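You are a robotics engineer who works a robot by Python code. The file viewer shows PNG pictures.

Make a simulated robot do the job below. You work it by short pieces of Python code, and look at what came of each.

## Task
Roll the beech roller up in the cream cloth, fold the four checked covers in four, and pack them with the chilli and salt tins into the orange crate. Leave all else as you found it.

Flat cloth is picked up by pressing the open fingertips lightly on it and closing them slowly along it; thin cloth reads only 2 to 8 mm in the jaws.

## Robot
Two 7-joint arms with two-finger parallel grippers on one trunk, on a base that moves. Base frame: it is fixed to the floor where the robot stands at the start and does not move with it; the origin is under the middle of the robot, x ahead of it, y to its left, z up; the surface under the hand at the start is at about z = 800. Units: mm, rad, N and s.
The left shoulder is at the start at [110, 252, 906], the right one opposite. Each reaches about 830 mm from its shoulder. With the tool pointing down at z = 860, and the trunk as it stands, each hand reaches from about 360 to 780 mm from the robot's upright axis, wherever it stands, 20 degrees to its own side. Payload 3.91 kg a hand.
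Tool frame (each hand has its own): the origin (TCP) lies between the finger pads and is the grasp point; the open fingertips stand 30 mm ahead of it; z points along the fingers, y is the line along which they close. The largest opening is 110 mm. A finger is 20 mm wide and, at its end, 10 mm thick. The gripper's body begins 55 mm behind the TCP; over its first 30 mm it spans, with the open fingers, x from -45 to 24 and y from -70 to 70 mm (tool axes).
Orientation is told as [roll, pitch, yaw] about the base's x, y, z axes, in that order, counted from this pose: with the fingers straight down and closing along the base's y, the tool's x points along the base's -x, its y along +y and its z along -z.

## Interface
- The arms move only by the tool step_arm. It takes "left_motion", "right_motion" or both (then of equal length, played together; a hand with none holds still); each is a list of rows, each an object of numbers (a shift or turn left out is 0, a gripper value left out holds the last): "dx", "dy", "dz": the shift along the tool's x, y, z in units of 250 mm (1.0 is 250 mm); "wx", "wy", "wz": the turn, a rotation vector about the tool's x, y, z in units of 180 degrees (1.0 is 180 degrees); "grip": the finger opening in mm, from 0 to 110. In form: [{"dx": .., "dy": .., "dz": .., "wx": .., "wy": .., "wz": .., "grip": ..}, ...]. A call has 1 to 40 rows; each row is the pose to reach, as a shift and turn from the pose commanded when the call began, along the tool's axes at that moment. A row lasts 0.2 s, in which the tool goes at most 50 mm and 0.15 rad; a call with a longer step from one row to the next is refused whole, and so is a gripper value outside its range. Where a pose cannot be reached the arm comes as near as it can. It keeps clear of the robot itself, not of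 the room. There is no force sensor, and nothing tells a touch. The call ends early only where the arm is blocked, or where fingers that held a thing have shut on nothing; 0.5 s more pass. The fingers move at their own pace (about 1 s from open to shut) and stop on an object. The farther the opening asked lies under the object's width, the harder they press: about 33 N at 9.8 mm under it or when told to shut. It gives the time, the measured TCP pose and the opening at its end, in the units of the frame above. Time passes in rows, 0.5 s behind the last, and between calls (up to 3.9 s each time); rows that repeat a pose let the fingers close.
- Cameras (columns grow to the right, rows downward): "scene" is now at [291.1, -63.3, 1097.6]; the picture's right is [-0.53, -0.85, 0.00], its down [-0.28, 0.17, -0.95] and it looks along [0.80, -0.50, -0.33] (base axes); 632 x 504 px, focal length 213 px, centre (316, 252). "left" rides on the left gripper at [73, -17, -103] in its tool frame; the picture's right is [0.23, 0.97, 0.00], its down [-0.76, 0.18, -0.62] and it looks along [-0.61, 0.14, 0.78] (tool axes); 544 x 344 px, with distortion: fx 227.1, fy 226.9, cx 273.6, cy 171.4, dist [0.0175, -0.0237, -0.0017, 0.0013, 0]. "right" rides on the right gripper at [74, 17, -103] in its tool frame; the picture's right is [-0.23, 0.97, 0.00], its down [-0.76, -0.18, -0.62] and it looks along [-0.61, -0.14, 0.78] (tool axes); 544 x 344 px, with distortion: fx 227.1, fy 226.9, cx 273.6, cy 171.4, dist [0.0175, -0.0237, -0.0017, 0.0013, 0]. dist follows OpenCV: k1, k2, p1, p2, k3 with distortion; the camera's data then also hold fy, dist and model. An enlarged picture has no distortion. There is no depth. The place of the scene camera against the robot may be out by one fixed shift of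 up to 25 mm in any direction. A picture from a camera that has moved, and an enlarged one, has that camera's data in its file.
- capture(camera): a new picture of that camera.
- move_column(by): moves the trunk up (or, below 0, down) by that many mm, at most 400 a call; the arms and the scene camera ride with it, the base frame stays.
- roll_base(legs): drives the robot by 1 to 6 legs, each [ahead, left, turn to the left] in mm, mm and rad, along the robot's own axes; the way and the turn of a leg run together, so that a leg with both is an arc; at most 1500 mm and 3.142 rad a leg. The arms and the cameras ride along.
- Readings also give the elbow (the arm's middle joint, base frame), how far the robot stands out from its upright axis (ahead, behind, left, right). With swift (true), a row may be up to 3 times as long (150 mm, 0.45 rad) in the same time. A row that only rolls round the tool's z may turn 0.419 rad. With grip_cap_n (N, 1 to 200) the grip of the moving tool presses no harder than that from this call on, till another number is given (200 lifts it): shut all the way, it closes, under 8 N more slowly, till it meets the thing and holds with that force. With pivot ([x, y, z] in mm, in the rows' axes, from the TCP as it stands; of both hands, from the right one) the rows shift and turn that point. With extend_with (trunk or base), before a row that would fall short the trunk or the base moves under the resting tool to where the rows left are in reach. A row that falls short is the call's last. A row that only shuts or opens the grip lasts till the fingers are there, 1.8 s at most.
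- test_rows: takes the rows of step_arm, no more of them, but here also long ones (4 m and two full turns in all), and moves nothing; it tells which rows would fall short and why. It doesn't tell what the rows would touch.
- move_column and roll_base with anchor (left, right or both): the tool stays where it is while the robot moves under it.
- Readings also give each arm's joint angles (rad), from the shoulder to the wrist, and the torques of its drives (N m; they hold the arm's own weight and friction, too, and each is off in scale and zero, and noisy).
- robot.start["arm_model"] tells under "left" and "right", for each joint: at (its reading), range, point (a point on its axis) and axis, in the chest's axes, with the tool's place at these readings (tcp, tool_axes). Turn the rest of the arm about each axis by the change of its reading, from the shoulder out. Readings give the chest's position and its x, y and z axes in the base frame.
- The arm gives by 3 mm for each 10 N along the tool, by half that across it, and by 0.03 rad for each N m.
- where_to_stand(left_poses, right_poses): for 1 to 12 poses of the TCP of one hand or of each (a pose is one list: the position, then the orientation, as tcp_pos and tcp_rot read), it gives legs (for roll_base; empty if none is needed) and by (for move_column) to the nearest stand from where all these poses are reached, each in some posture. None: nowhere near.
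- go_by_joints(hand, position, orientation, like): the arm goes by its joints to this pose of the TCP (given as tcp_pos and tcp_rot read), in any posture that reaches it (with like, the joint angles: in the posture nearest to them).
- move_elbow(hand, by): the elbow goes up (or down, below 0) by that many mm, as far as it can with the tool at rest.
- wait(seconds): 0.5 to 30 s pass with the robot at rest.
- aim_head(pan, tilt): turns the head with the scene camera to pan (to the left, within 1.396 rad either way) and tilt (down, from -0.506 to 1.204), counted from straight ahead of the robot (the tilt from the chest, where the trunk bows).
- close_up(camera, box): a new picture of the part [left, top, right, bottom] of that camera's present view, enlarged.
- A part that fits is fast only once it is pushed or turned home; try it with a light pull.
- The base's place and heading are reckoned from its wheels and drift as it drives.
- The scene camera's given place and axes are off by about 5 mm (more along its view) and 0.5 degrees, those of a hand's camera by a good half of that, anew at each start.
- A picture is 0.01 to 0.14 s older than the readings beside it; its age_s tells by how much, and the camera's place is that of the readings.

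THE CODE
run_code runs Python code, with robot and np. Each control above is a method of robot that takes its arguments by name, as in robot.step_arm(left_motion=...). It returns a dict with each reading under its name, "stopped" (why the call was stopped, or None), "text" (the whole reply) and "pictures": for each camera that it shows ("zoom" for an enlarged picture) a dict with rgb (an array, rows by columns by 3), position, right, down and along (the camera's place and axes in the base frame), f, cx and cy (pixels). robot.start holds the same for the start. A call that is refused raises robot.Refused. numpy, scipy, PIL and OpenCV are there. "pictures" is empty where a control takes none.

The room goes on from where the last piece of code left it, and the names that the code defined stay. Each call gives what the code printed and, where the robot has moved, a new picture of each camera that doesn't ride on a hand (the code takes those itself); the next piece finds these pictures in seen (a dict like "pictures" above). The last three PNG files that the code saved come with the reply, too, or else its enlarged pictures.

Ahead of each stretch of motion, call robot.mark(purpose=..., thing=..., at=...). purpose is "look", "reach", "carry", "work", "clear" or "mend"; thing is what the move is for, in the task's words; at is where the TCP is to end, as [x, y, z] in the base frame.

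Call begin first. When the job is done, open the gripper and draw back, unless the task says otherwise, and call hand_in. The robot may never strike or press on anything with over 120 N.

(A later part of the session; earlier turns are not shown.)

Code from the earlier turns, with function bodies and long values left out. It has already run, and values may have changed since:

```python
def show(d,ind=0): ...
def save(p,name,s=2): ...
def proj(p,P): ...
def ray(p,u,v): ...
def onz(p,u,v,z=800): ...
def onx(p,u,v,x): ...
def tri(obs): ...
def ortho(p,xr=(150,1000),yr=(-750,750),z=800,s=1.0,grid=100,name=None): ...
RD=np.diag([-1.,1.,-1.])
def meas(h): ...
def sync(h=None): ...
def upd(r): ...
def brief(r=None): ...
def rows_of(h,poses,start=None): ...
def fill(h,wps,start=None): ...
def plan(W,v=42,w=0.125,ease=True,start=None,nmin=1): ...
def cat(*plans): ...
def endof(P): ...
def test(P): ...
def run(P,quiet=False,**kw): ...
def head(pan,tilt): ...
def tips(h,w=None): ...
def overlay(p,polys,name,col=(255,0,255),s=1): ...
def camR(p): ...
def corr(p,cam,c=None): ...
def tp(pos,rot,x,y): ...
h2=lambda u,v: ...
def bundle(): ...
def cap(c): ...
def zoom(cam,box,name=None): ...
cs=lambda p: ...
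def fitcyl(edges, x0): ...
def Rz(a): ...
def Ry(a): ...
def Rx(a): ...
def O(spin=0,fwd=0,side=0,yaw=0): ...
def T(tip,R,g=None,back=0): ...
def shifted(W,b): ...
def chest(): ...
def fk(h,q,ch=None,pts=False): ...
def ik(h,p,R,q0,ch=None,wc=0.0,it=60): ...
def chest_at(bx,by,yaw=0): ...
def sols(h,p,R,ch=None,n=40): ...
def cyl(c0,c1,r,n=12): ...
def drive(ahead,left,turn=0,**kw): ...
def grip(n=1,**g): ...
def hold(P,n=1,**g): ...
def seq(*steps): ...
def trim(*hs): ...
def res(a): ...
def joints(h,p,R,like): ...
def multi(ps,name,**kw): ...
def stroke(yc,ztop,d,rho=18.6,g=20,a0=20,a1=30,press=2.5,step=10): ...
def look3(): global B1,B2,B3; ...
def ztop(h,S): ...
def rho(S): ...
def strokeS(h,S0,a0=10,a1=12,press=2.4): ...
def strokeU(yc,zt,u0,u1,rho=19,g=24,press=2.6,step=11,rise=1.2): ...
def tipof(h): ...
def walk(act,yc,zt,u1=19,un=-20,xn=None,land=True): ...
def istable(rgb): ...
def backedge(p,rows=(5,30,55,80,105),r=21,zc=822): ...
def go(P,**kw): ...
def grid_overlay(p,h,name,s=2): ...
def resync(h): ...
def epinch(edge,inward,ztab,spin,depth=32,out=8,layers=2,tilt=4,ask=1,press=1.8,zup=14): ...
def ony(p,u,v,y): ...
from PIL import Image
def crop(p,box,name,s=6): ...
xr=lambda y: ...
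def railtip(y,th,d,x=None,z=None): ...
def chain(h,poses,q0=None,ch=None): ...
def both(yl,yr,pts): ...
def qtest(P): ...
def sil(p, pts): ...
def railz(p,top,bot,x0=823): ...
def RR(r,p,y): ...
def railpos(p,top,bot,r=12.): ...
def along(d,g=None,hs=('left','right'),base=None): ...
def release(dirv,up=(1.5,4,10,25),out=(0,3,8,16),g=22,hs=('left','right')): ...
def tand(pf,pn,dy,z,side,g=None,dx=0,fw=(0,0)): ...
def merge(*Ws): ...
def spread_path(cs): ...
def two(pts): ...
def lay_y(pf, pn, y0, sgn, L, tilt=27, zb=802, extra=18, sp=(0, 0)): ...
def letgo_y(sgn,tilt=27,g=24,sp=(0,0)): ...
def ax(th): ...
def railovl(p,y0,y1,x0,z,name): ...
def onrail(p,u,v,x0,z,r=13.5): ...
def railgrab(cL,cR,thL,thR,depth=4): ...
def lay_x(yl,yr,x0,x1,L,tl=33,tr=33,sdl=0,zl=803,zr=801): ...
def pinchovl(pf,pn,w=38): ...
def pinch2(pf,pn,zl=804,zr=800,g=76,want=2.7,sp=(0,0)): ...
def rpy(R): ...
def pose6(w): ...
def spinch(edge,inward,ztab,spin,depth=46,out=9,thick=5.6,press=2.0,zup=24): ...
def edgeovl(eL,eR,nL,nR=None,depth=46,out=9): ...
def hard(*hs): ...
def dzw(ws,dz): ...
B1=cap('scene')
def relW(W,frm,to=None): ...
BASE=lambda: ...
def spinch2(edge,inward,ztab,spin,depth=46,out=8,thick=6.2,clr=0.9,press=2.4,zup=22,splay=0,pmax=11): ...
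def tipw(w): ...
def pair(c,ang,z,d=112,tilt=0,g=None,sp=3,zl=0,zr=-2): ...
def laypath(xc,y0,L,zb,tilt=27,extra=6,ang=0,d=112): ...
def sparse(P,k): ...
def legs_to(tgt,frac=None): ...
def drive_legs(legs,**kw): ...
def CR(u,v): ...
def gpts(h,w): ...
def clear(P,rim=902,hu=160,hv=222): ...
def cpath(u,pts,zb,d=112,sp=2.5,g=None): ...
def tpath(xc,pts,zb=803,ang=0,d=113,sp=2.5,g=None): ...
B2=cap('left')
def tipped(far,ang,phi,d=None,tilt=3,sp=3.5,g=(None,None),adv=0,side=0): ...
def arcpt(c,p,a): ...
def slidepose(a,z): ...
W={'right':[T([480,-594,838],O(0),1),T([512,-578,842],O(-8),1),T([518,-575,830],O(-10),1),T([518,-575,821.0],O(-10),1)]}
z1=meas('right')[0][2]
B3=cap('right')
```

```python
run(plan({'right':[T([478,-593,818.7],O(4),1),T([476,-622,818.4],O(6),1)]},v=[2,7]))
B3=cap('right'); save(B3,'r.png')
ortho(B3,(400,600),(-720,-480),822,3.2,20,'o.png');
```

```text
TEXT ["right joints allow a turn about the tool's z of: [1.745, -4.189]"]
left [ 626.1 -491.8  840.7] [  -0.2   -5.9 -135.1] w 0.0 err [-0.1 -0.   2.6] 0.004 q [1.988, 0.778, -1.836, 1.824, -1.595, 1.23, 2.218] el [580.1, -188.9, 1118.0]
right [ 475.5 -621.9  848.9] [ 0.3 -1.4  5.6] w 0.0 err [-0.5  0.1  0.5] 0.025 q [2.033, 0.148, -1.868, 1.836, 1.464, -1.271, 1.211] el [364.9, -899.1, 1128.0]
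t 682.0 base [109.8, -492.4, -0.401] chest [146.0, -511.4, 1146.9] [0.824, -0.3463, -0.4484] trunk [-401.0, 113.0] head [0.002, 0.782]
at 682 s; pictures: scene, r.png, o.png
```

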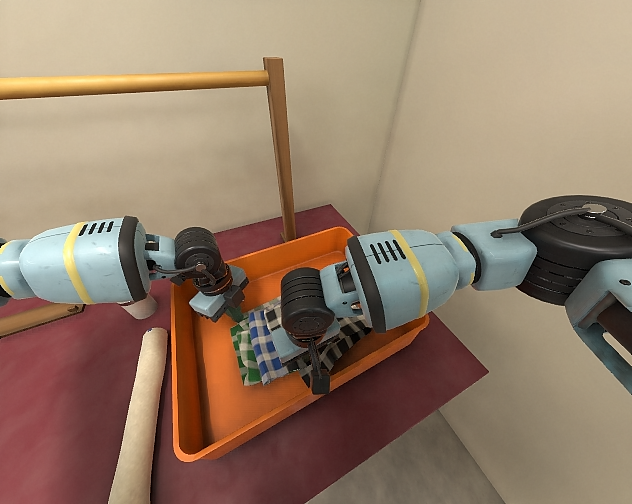

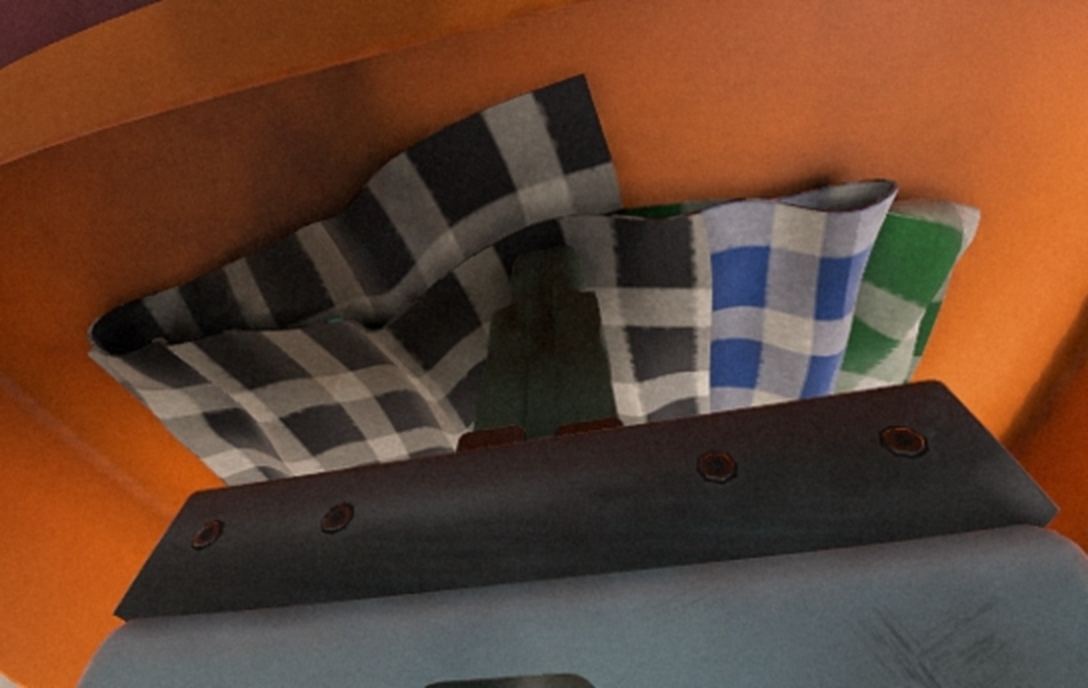

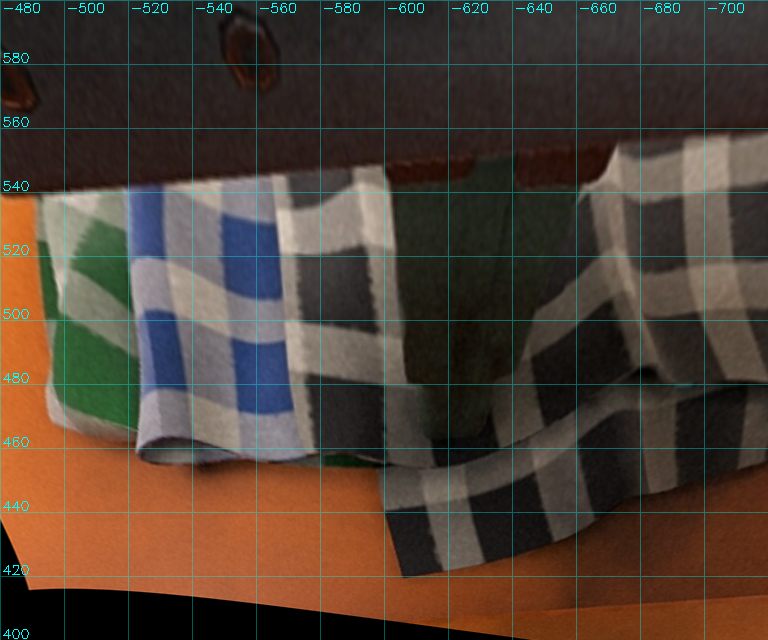

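```python
RRt=O(6,-12); RL=Rz(15)@Ry(5)@Rz(180)@RD
W={'right':[T([476,-622,842],O(6,-2),1),T([440,-620,872],RRt,1)],'left':[T([624,-494,835],Rz(45)@Ry(6)@Rz(180)@RD,1),T([585,-560,885],RL,1)]}
P=plan(W,v=[14,30]); print(clear(P)); go(P)
look3()
a=ortho(B2,(400,680),(-800,-460),826,2.1,20); b=ortho(B3,(400,680),(-800,-460),822,2.1,20)
Image.fromarray(np.hstack([a,b])).save('o.png')
```

```text
{'right': 21.5, 'left': 18.5}
8 rows: every row is in reach
TEXT ["left joints allow a turn about the tool's z of: [4.887, -1.047]", "right joints allow a turn about the tool's z of: [1.92, -4.014]"]
left [ 587.9 -559.6  914.4] [  -0.2   -4.9 -164.9] w 0.0 err [ 0.4 -0.3 -0.5] 0.005 q [2.096, 0.59, -1.754, 1.831, -1.477, 1.391, 1.881] el [593.0, -251.1, 1150.9]
right [ 445.1 -620.4  900.9] [ 1.4 10.5  6.2] w 0.0 err [-1.1 -0.4 -0.4] 0.025 q [2.072, 0.157, -1.761, 1.833, 1.738, -1.435, 1.141] el [364.0, -900.9, 1145.0]
t 684.1 base [109.8, -492.4, -0.401] chest [146.4, -511.6, 1147.5] [0.8243, -0.3464, -0.4477] trunk [-401.0, 113.0] head [0.002, 0.782]
at 684 s; pictures: scene, l.png, r.png, o.png
```

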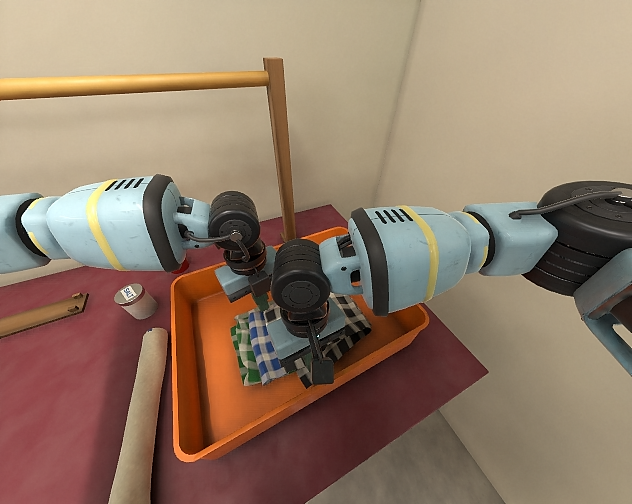

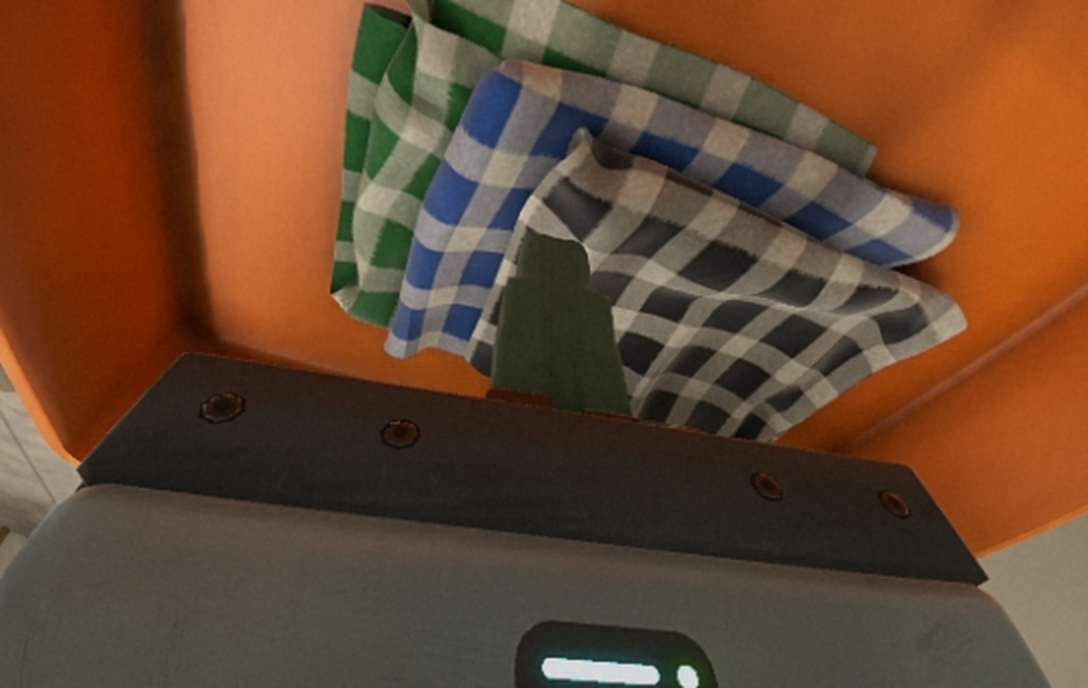

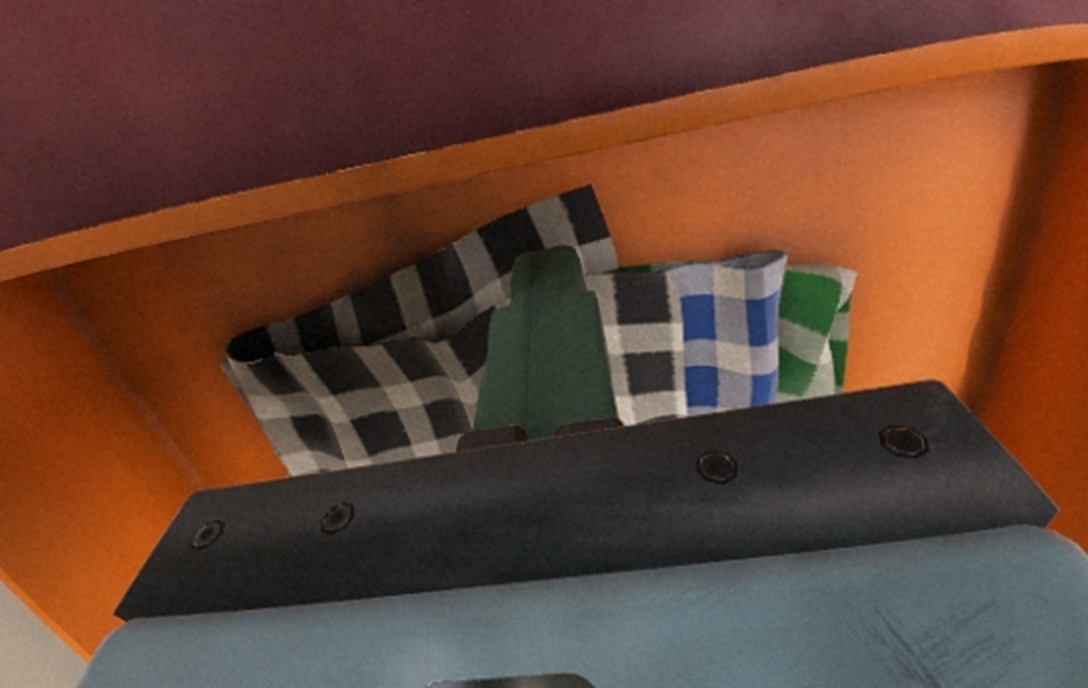

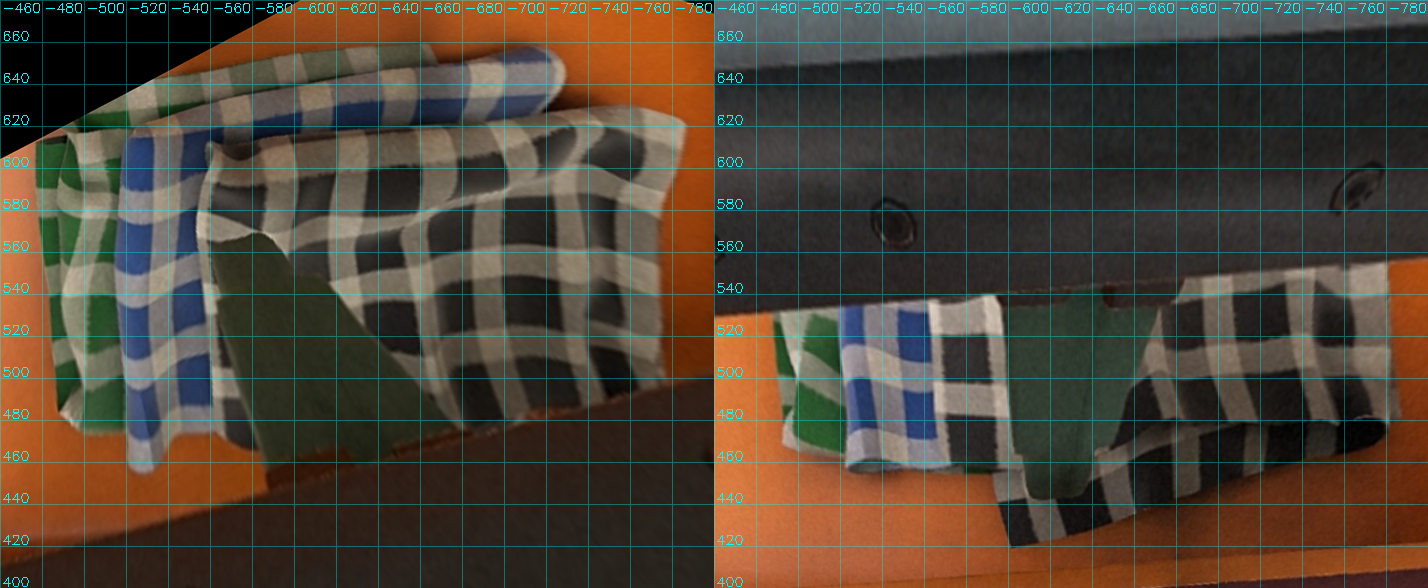

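```python
trim()
RRt=O(6,-11); RL=Rz(15)@Ry(10)@Rz(180)@RD
W={'left':[T([578,-569,845],RL,1),T([577,-570,830],RL,1),T([577,-570,821.5],RL,1)],
   'right':[T([435,-615,830],RRt,1),T([434,-615,814],RRt,1),T([434,-615,805.5],RRt,1)]}
P=plan(W,v=[24,12,4]); print(clear(P)); go(P)
B3=cap('right'); save(B3,'r.png')
```

```text
{'left': 44.7, 'right': 15.8}
7 rows: every row is in reach
TEXT ["left joints allow a turn about the tool's z of: [4.712, -1.222]", "right joints allow a turn about the tool's z of: [1.92, -4.014]"]
left [ 581.9 -567.7  851.5] [  -0.3   -9.9 -165. ] w 0.0 err [-0.1  1.   0.5] 0.005 q [1.972, 0.562, -1.775, 1.749, -1.497, 1.306, 1.82] el [593.0, -260.9, 1110.1]
right [ 441.3 -614.2  838.9] [1.4 9.8 6.2] w 0.0 err [1.6 0.8 4. ] 0.020 q [1.993, 0.124, -1.857, 1.803, 1.628, -1.342, 1.155] el [368.0, -892.1, 1112.1]
t 685.8 base [109.8, -492.5, -0.401] chest [146.3, -511.9, 1144.9] [0.8227, -0.3457, -0.4514] trunk [-401.0, 113.0] head [0.002, 0.782]
at 686 s; pictures: scene, r.png
```

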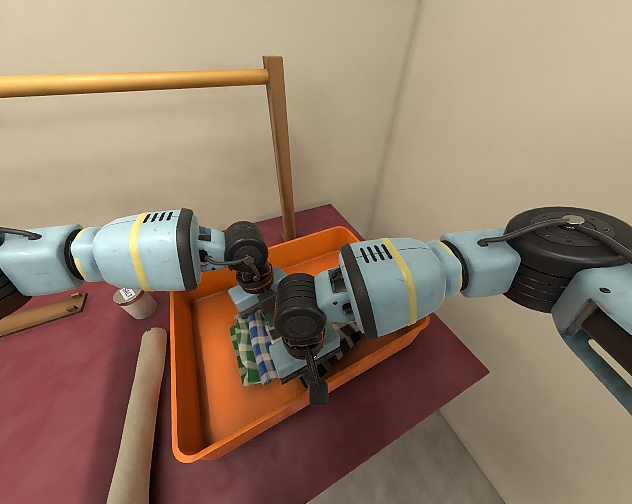

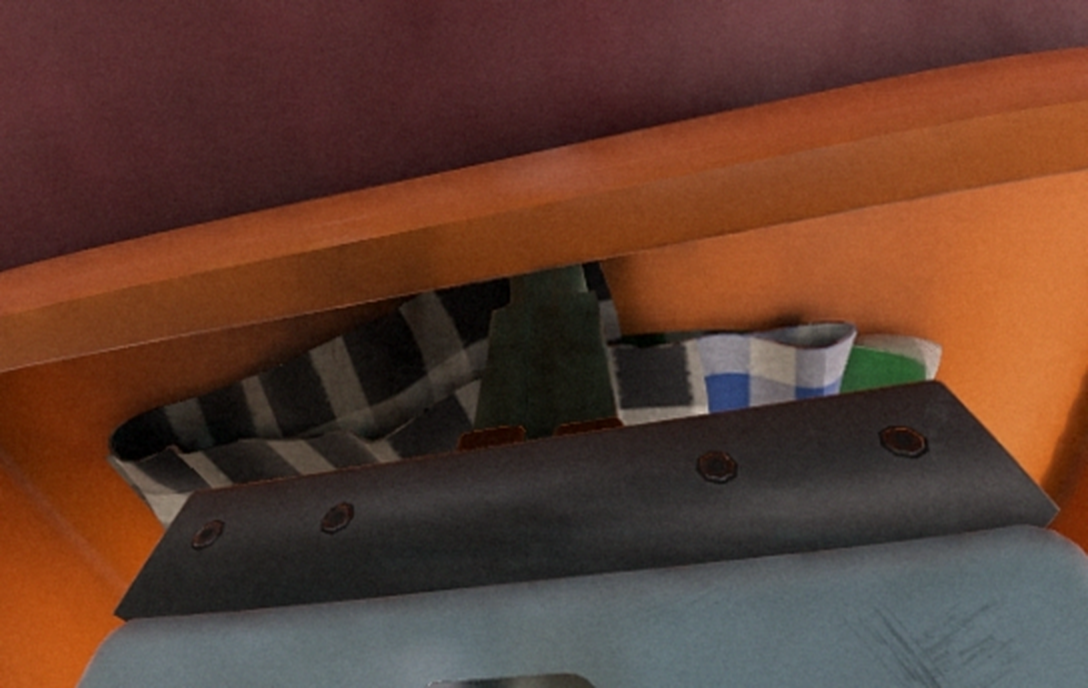

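```python
W={'left':[T([577,-570,819.3],RL,1)]*2,'right':[T([434,-615,808.0],RRt,1),T([442,-582,808.0],O(-2,-11),1)]}
P=plan(W,v=[2,7]); go(P)
W={'left':[T([578,-569,845],RL,1),T([620,-520,925],O(195,-6),1)],'right':[T([442,-582,835],O(-2,-11),1),T([470,-600,925],O(0,-5),1)]}
P=plan(W,v=[14,36]); print(clear(P)); go(P,quiet=True)
look3()
a=ortho(B2,(400,680),(-800,-460),820,2.1,20); b=ortho(B3,(400,680),(-800,-460),818,2.1,20)
Image.fromarray(np.hstack([a,b])).save('o.png')
```

```text
8 rows: every row is in reach
TEXT ["left joints allow a turn about the tool's z of: [3.142, -1.222]", "right joints allow a turn about the tool's z of: [1.745, -4.189]"]
left [ 581.6 -568.1  849.6] [  -0.3   -9.8 -165. ] w 0.0 err [-0.4  0.6  0.8] 0.006 q [1.962, 0.559, -1.778, 1.744, -1.504, 1.297, 1.819] el [593.0, -261.1, 1111.0]
right [ 449.4 -581.7  839.2] [-0.2 10.  -2. ] w 0.0 err [1.7 0.3 1.8] 0.017 q [1.977, 0.024, -1.852, 1.717, 1.642, -1.346, 1.309] el [380.2, -860.9, 1111.1]
t 687.9 base [109.8, -492.5, -0.401] chest [146.0, -511.7, 1147.5] [0.8243, -0.3463, -0.4478] trunk [-401.0, 113.0] head [0.002, 0.782]
{'left': 46.5, 'right': 22.0}
6 rows: every row is in reach
at 690 s; pictures: scene, l.png, r.png, o.png
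```

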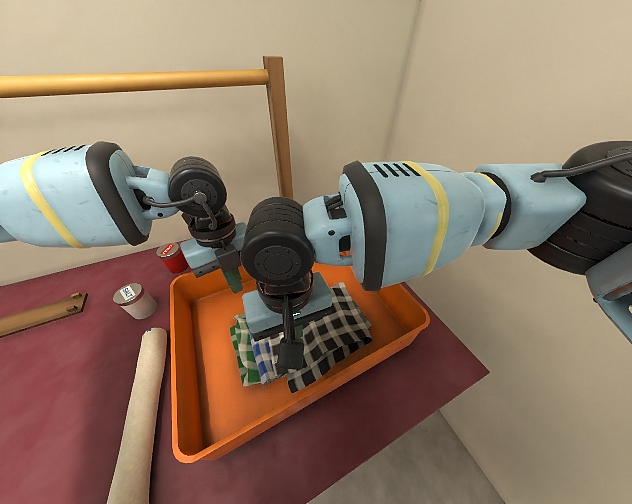

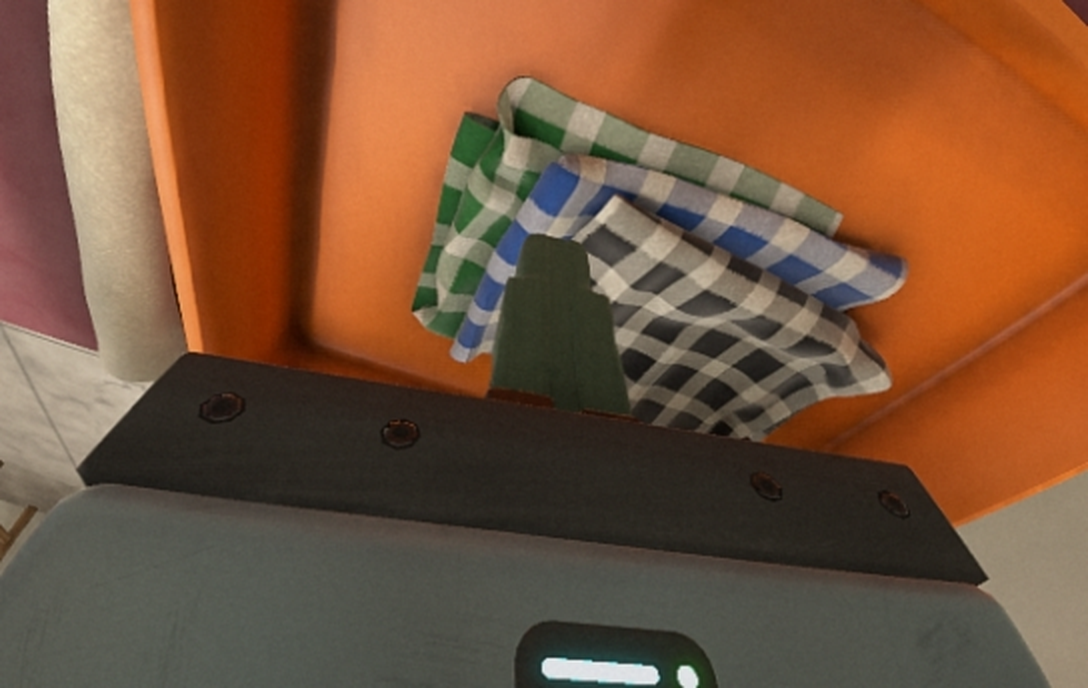

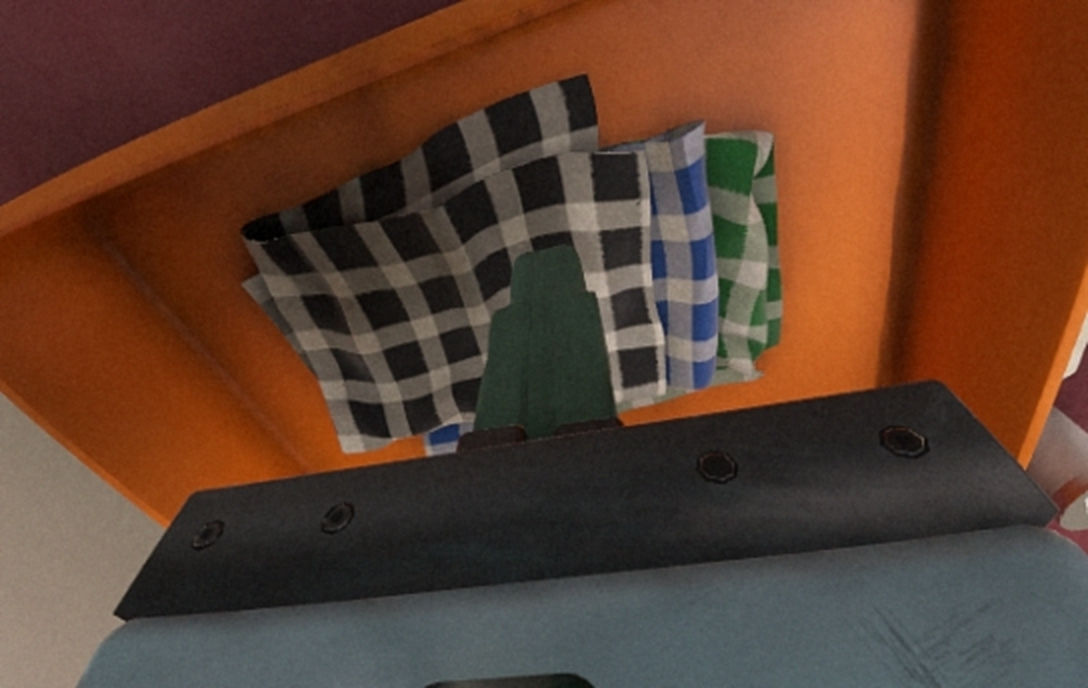

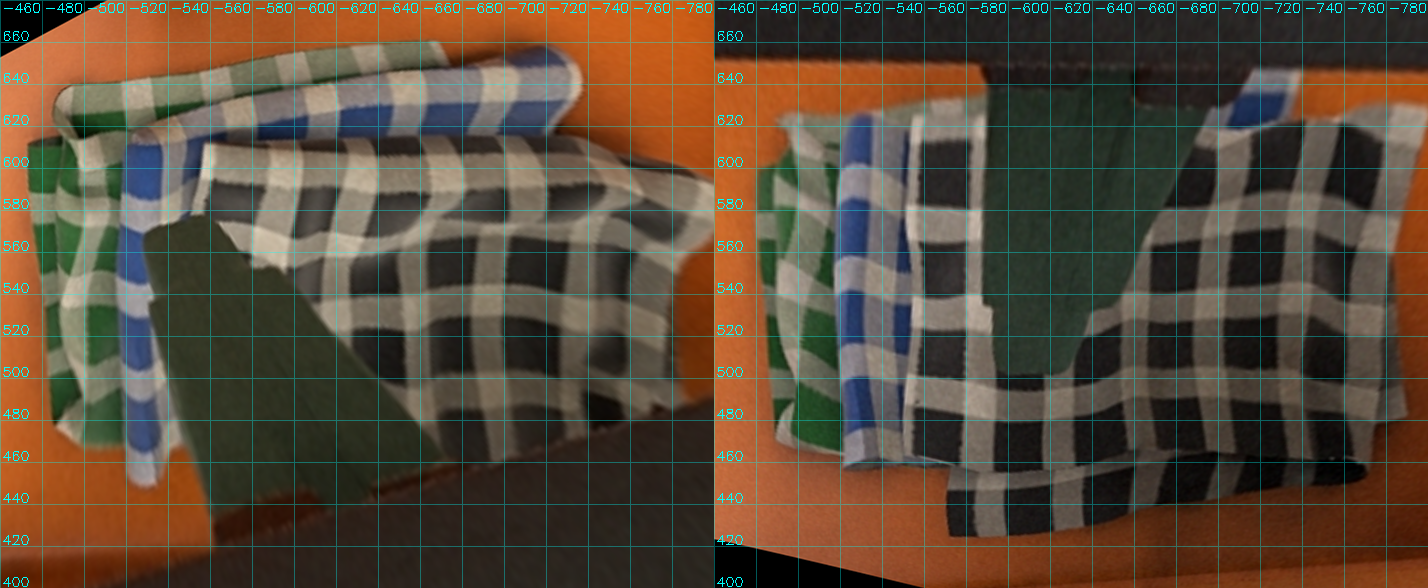

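```python
robot.mark(purpose='mend',thing='green checked cover',at=[658,-664,837])
trim()
W={'left':[T([660,-660,865],O(186),1)],'right':[T([520,-484,870],O(0,0,4),1)]}
Wm={'left':[T([655,-580,925],O(190,-3),1)],'right':[T([480,-530,925],O(0,-2,2),1)]}
P=plan(merge(Wm,W),v=36); print(clear(P)); go(P)
look3()
a=ortho(B2,(590,700),(-740,-600),808,5,10); b=ortho(B3,(470,580),(-560,-420),810,5,10)
Image.fromarray(np.hstack([a,b])).save('o.png')
```

```text
{'left': 59.8, 'right': 58.7}
6 rows: every row is in reach
TEXT ["left joints allow a turn about the tool's z of: [4.538, -1.396]", "right joints allow a turn about the tool's z of: [1.745, -4.189]"]
left [ 659.9 -660.5  893.4] [  -0.5    0.  -174. ] w 0.0 err [-0.1 -0.5 -1.6] 0.009 q [2.044, 0.241, -1.758, 1.269, -1.508, 1.405, 1.524] el [585.0, -366.9, 1135.1]
right [ 521.6 -485.8  900.6] [ 4.4 -1.2 -0.2] w 0.0 err [1.6 0.3 0.7] 0.022 q [2.063, -0.222, -1.742, 1.449, 1.621, -1.319, 1.267] el [397.9, -780.0, 1141.1]
t 691.5 base [109.8, -492.4, -0.401] chest [146.4, -511.8, 1146.8] [0.8239, -0.3462, -0.4488] trunk [-401.0, 113.0] head [0.002, 0.782]
at 692 s; pictures: scene, l.png, r.png, o.png
```

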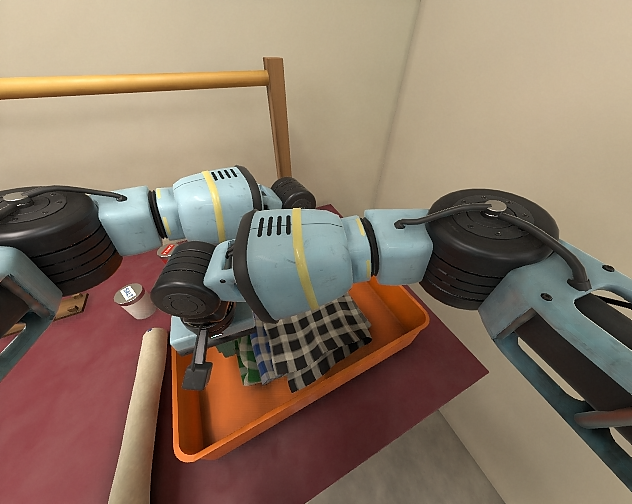

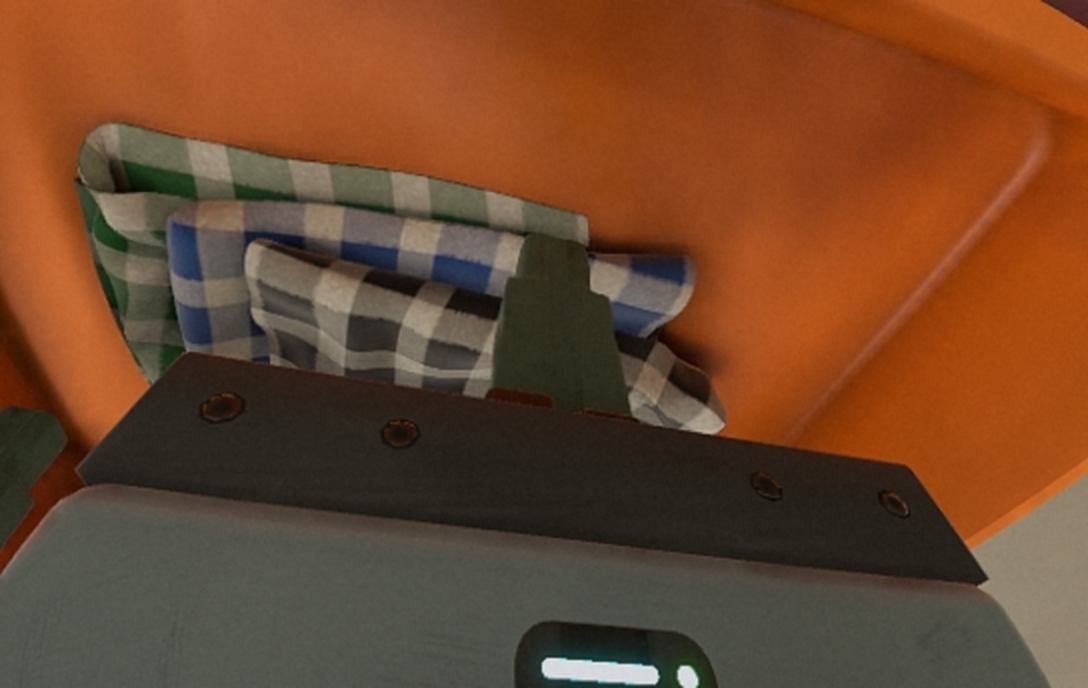

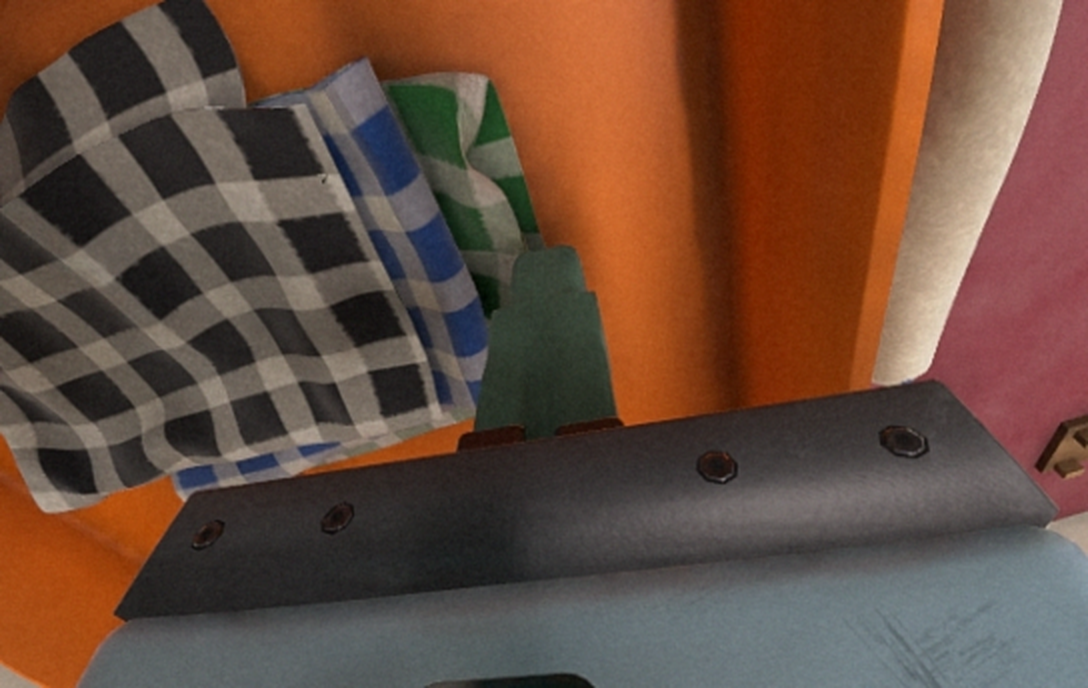

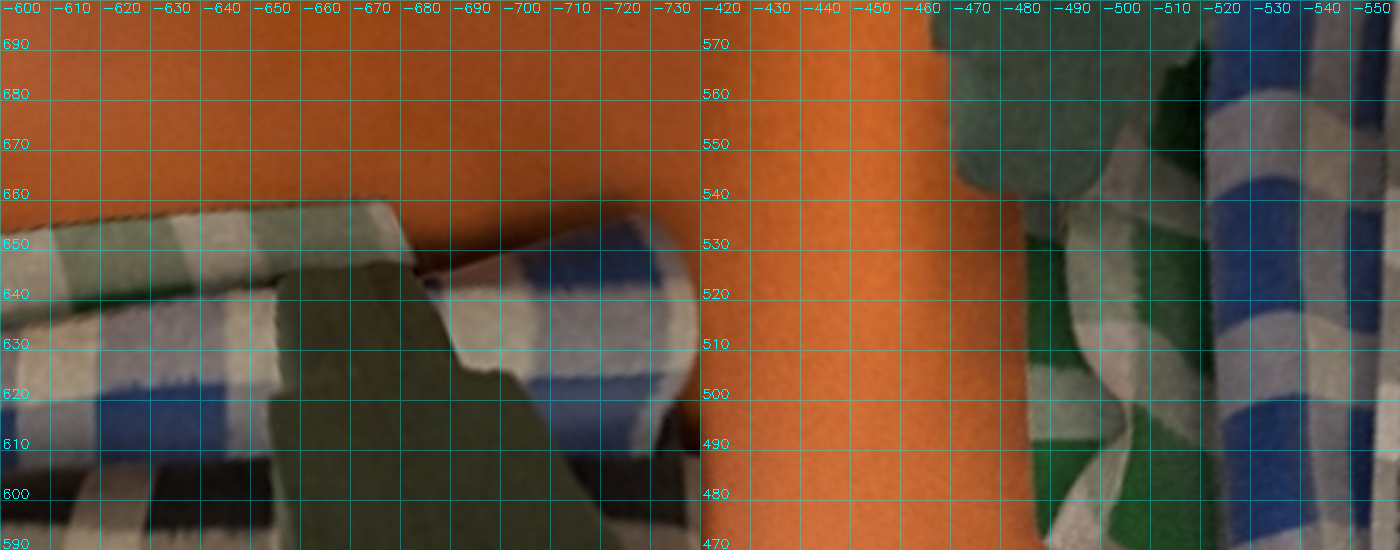

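```python
look3()
import inspect
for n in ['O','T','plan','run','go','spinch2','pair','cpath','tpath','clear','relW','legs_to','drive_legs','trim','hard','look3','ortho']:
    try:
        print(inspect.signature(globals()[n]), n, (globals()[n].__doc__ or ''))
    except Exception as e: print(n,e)
save(B1,'s.png') if False else None
print(BASE(), tipof('left'), tipof('right'))
```

```text
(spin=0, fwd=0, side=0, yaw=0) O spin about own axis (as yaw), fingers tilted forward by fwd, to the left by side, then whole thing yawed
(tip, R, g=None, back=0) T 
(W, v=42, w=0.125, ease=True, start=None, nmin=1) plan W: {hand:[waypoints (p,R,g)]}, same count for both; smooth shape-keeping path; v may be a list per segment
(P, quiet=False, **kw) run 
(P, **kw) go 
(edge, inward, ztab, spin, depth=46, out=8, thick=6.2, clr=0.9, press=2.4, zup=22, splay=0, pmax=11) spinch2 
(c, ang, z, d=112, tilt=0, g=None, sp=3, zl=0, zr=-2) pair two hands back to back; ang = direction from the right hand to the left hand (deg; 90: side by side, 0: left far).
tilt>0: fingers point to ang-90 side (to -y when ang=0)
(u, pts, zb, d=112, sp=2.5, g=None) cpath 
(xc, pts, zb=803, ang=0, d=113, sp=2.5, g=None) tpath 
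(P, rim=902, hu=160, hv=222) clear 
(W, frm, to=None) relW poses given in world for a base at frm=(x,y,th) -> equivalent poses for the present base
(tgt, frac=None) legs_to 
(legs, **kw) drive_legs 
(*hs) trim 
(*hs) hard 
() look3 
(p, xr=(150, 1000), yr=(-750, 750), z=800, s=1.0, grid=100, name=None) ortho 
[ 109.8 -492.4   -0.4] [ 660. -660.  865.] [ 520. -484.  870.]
at 692 s; pictures: l.png, r.png
```

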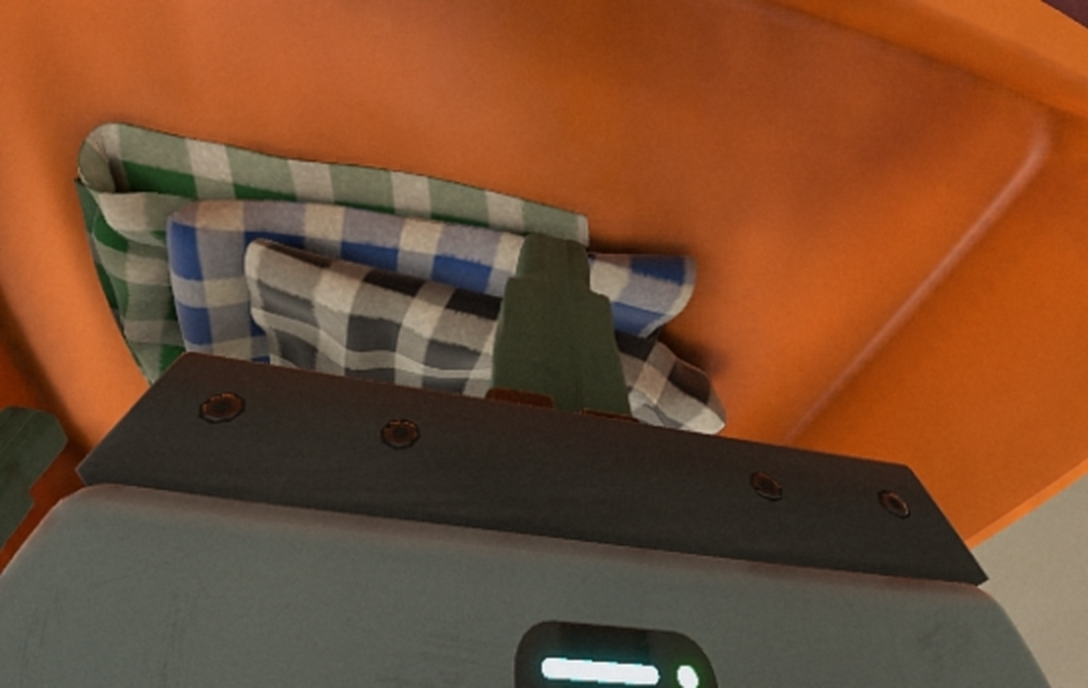

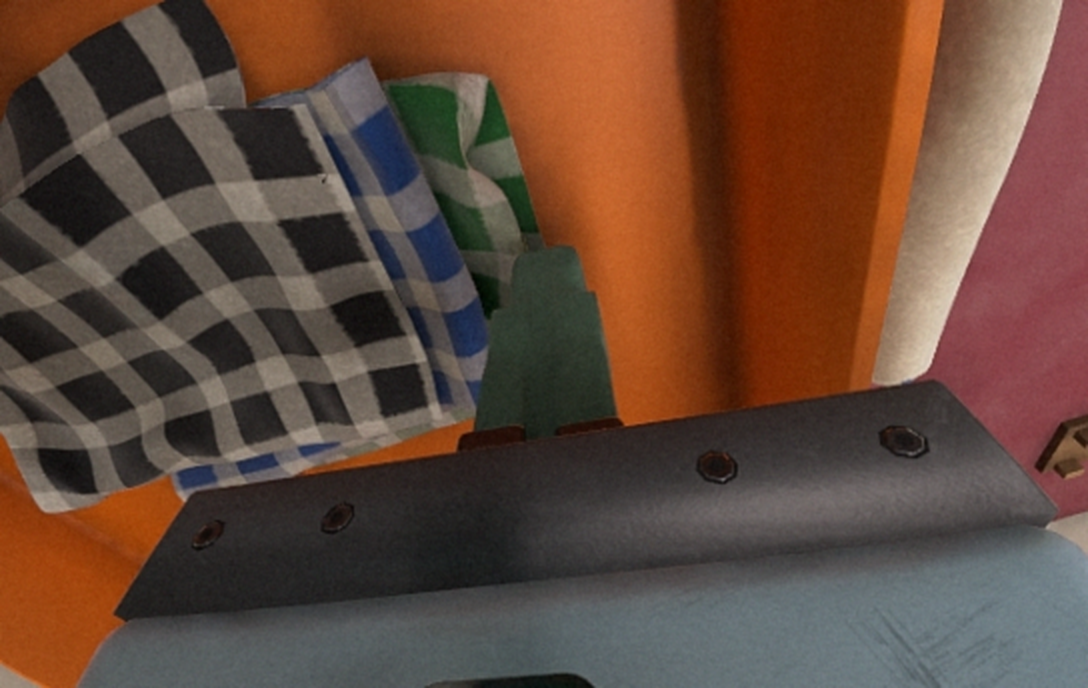

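```python
z=zoom('scene',[150,130,480,400],'s.png')
ortho(B2,(400,760),(-860,-400),z=810,s=2,grid=50,name='o1.png')
ortho(B3,(400,760),(-860,-400),z=820,s=2,grid=50,name='o2.png')
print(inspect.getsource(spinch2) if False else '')
```

```text
at 692 s; pictures: s.png, o1.png, o2.png
```

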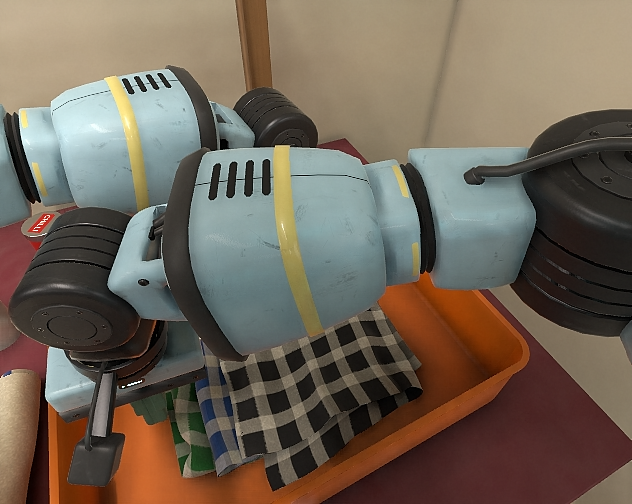

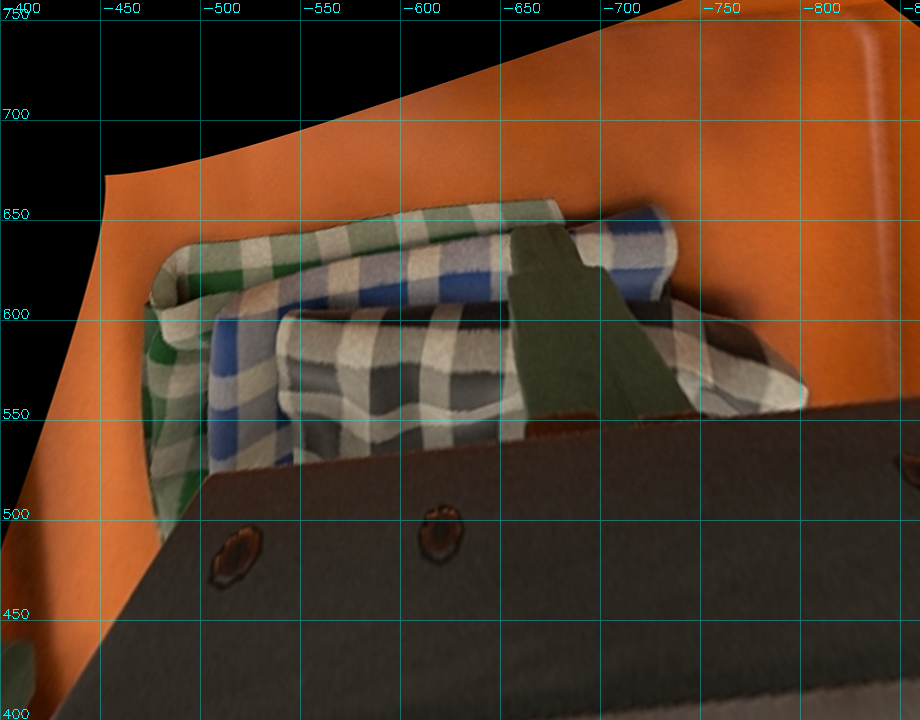

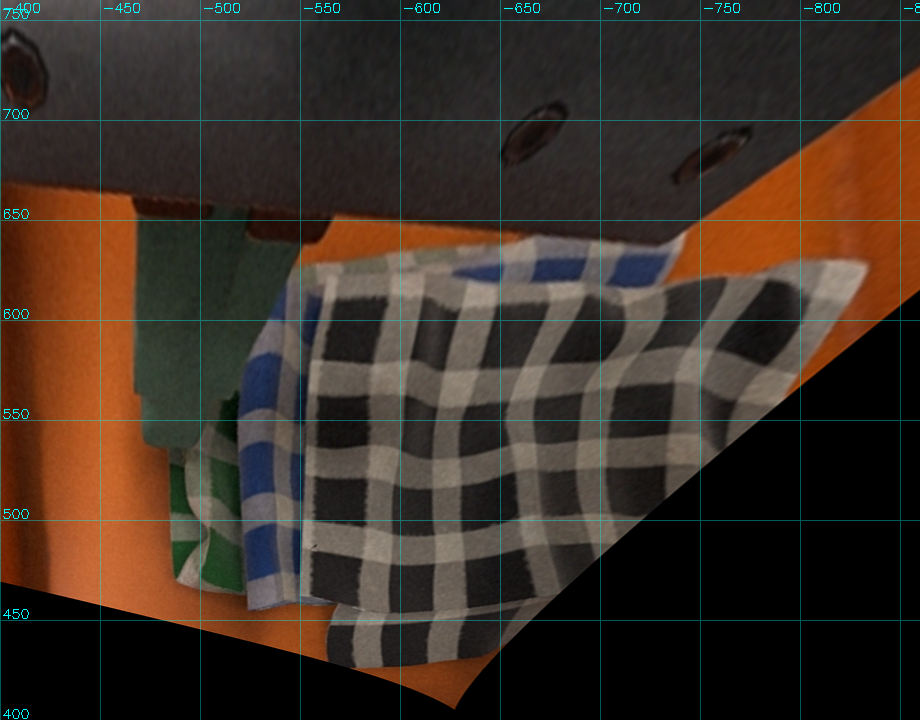

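```python
robot.mark(purpose='mend',thing='green checked cover',at=[657,-666,836])
RL=O(186); RRt=O(0,0,4)
W={'left':[T([658,-664,825],RL,1),T([658,-664,807.5],RL,1)],'right':[T([520,-485,828],RRt,1),T([520,-486,809],RRt,1)]}
P=plan(W,v=[30,9])
print(clear(P))
test(P)
run(P)
for h in ['left','right']: print(h,tipof(h), meas(h))
look3()
```

```text
{'left': 25.6, 'right': 12.8}
5 rows: every row is in reach
TEXT ["left joints allow a turn about the tool's z of: [4.363, -1.396]", "right joints allow a turn about the tool's z of: [1.745, -4.189]"]
left [ 657.9 -664.1  840.3] [  -0.4    0.1 -174. ] w 0.0 err [-0.1 -0.1  2.8] 0.007 q [1.955, 0.209, -1.791, 1.211, -1.562, 1.33, 1.511] el [580.1, -376.7, 1105.0]
right [ 522.6 -486.8  839.8] [ 4.3 -1.2 -0.2] w 0.0 err [2.6 1.3 0.9] 0.022 q [1.963, -0.241, -1.838, 1.395, 1.548, -1.236, 1.251] el [397.2, -774.0, 1107.9]
t 692.7 base [109.8, -492.4, -0.401] chest [146.1, -511.4, 1147.4] [0.8244, -0.3464, -0.4477] trunk [-401.0, 113.0] head [0.002, 0.782]
left [ 658.  -664.   807.5] (array([ 657.9, -664.1,  840.3]), array([[ 1. ,  0.1,  0. ],
       [ 0.1, -1. ,  0. ],
       [ 0. , -0. , -1. ]]))
right [ 520. -486.  809.] (array([ 522.6, -486.8,  839.8]), array([[-1. ,  0. ,  0. ],
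       [ 0. ,  1. ,  0.1],
       [-0. ,  0.1, -1. ]]))
at 693 s; pictures: scene, l.png, r.png
```

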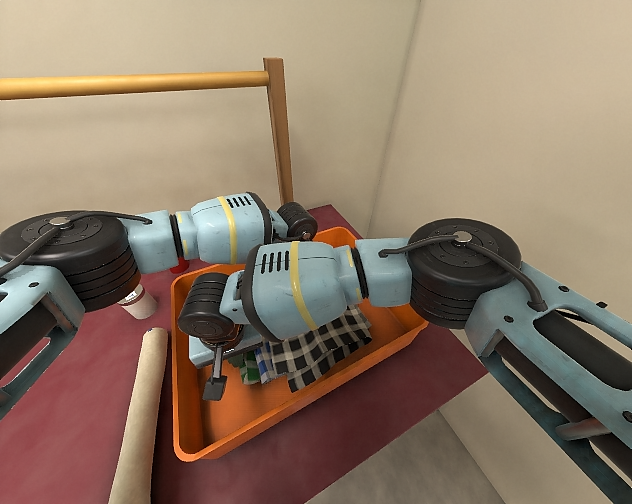

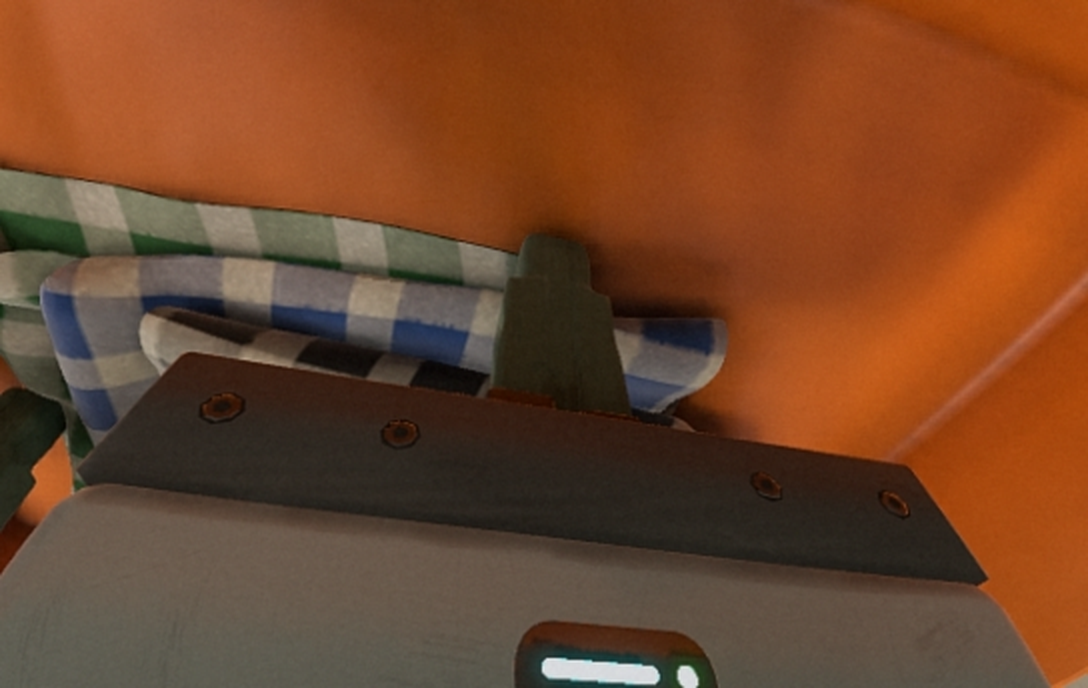

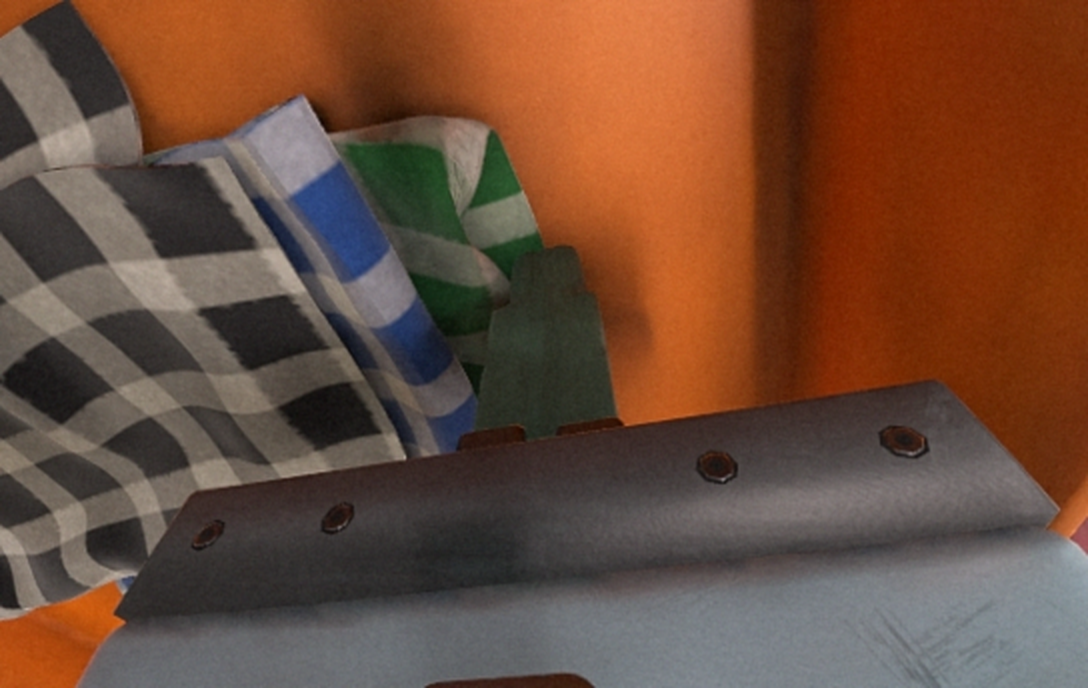

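```python
r=robot.capture(camera='left'); print(r['text'][:1500])
zoom('left',[200,70,380,200],'zl.png'); zoom('right',[180,40,360,200],'zr.png')
```

```text
taken
at 693 s; pictures: zl.png, zr.png
```

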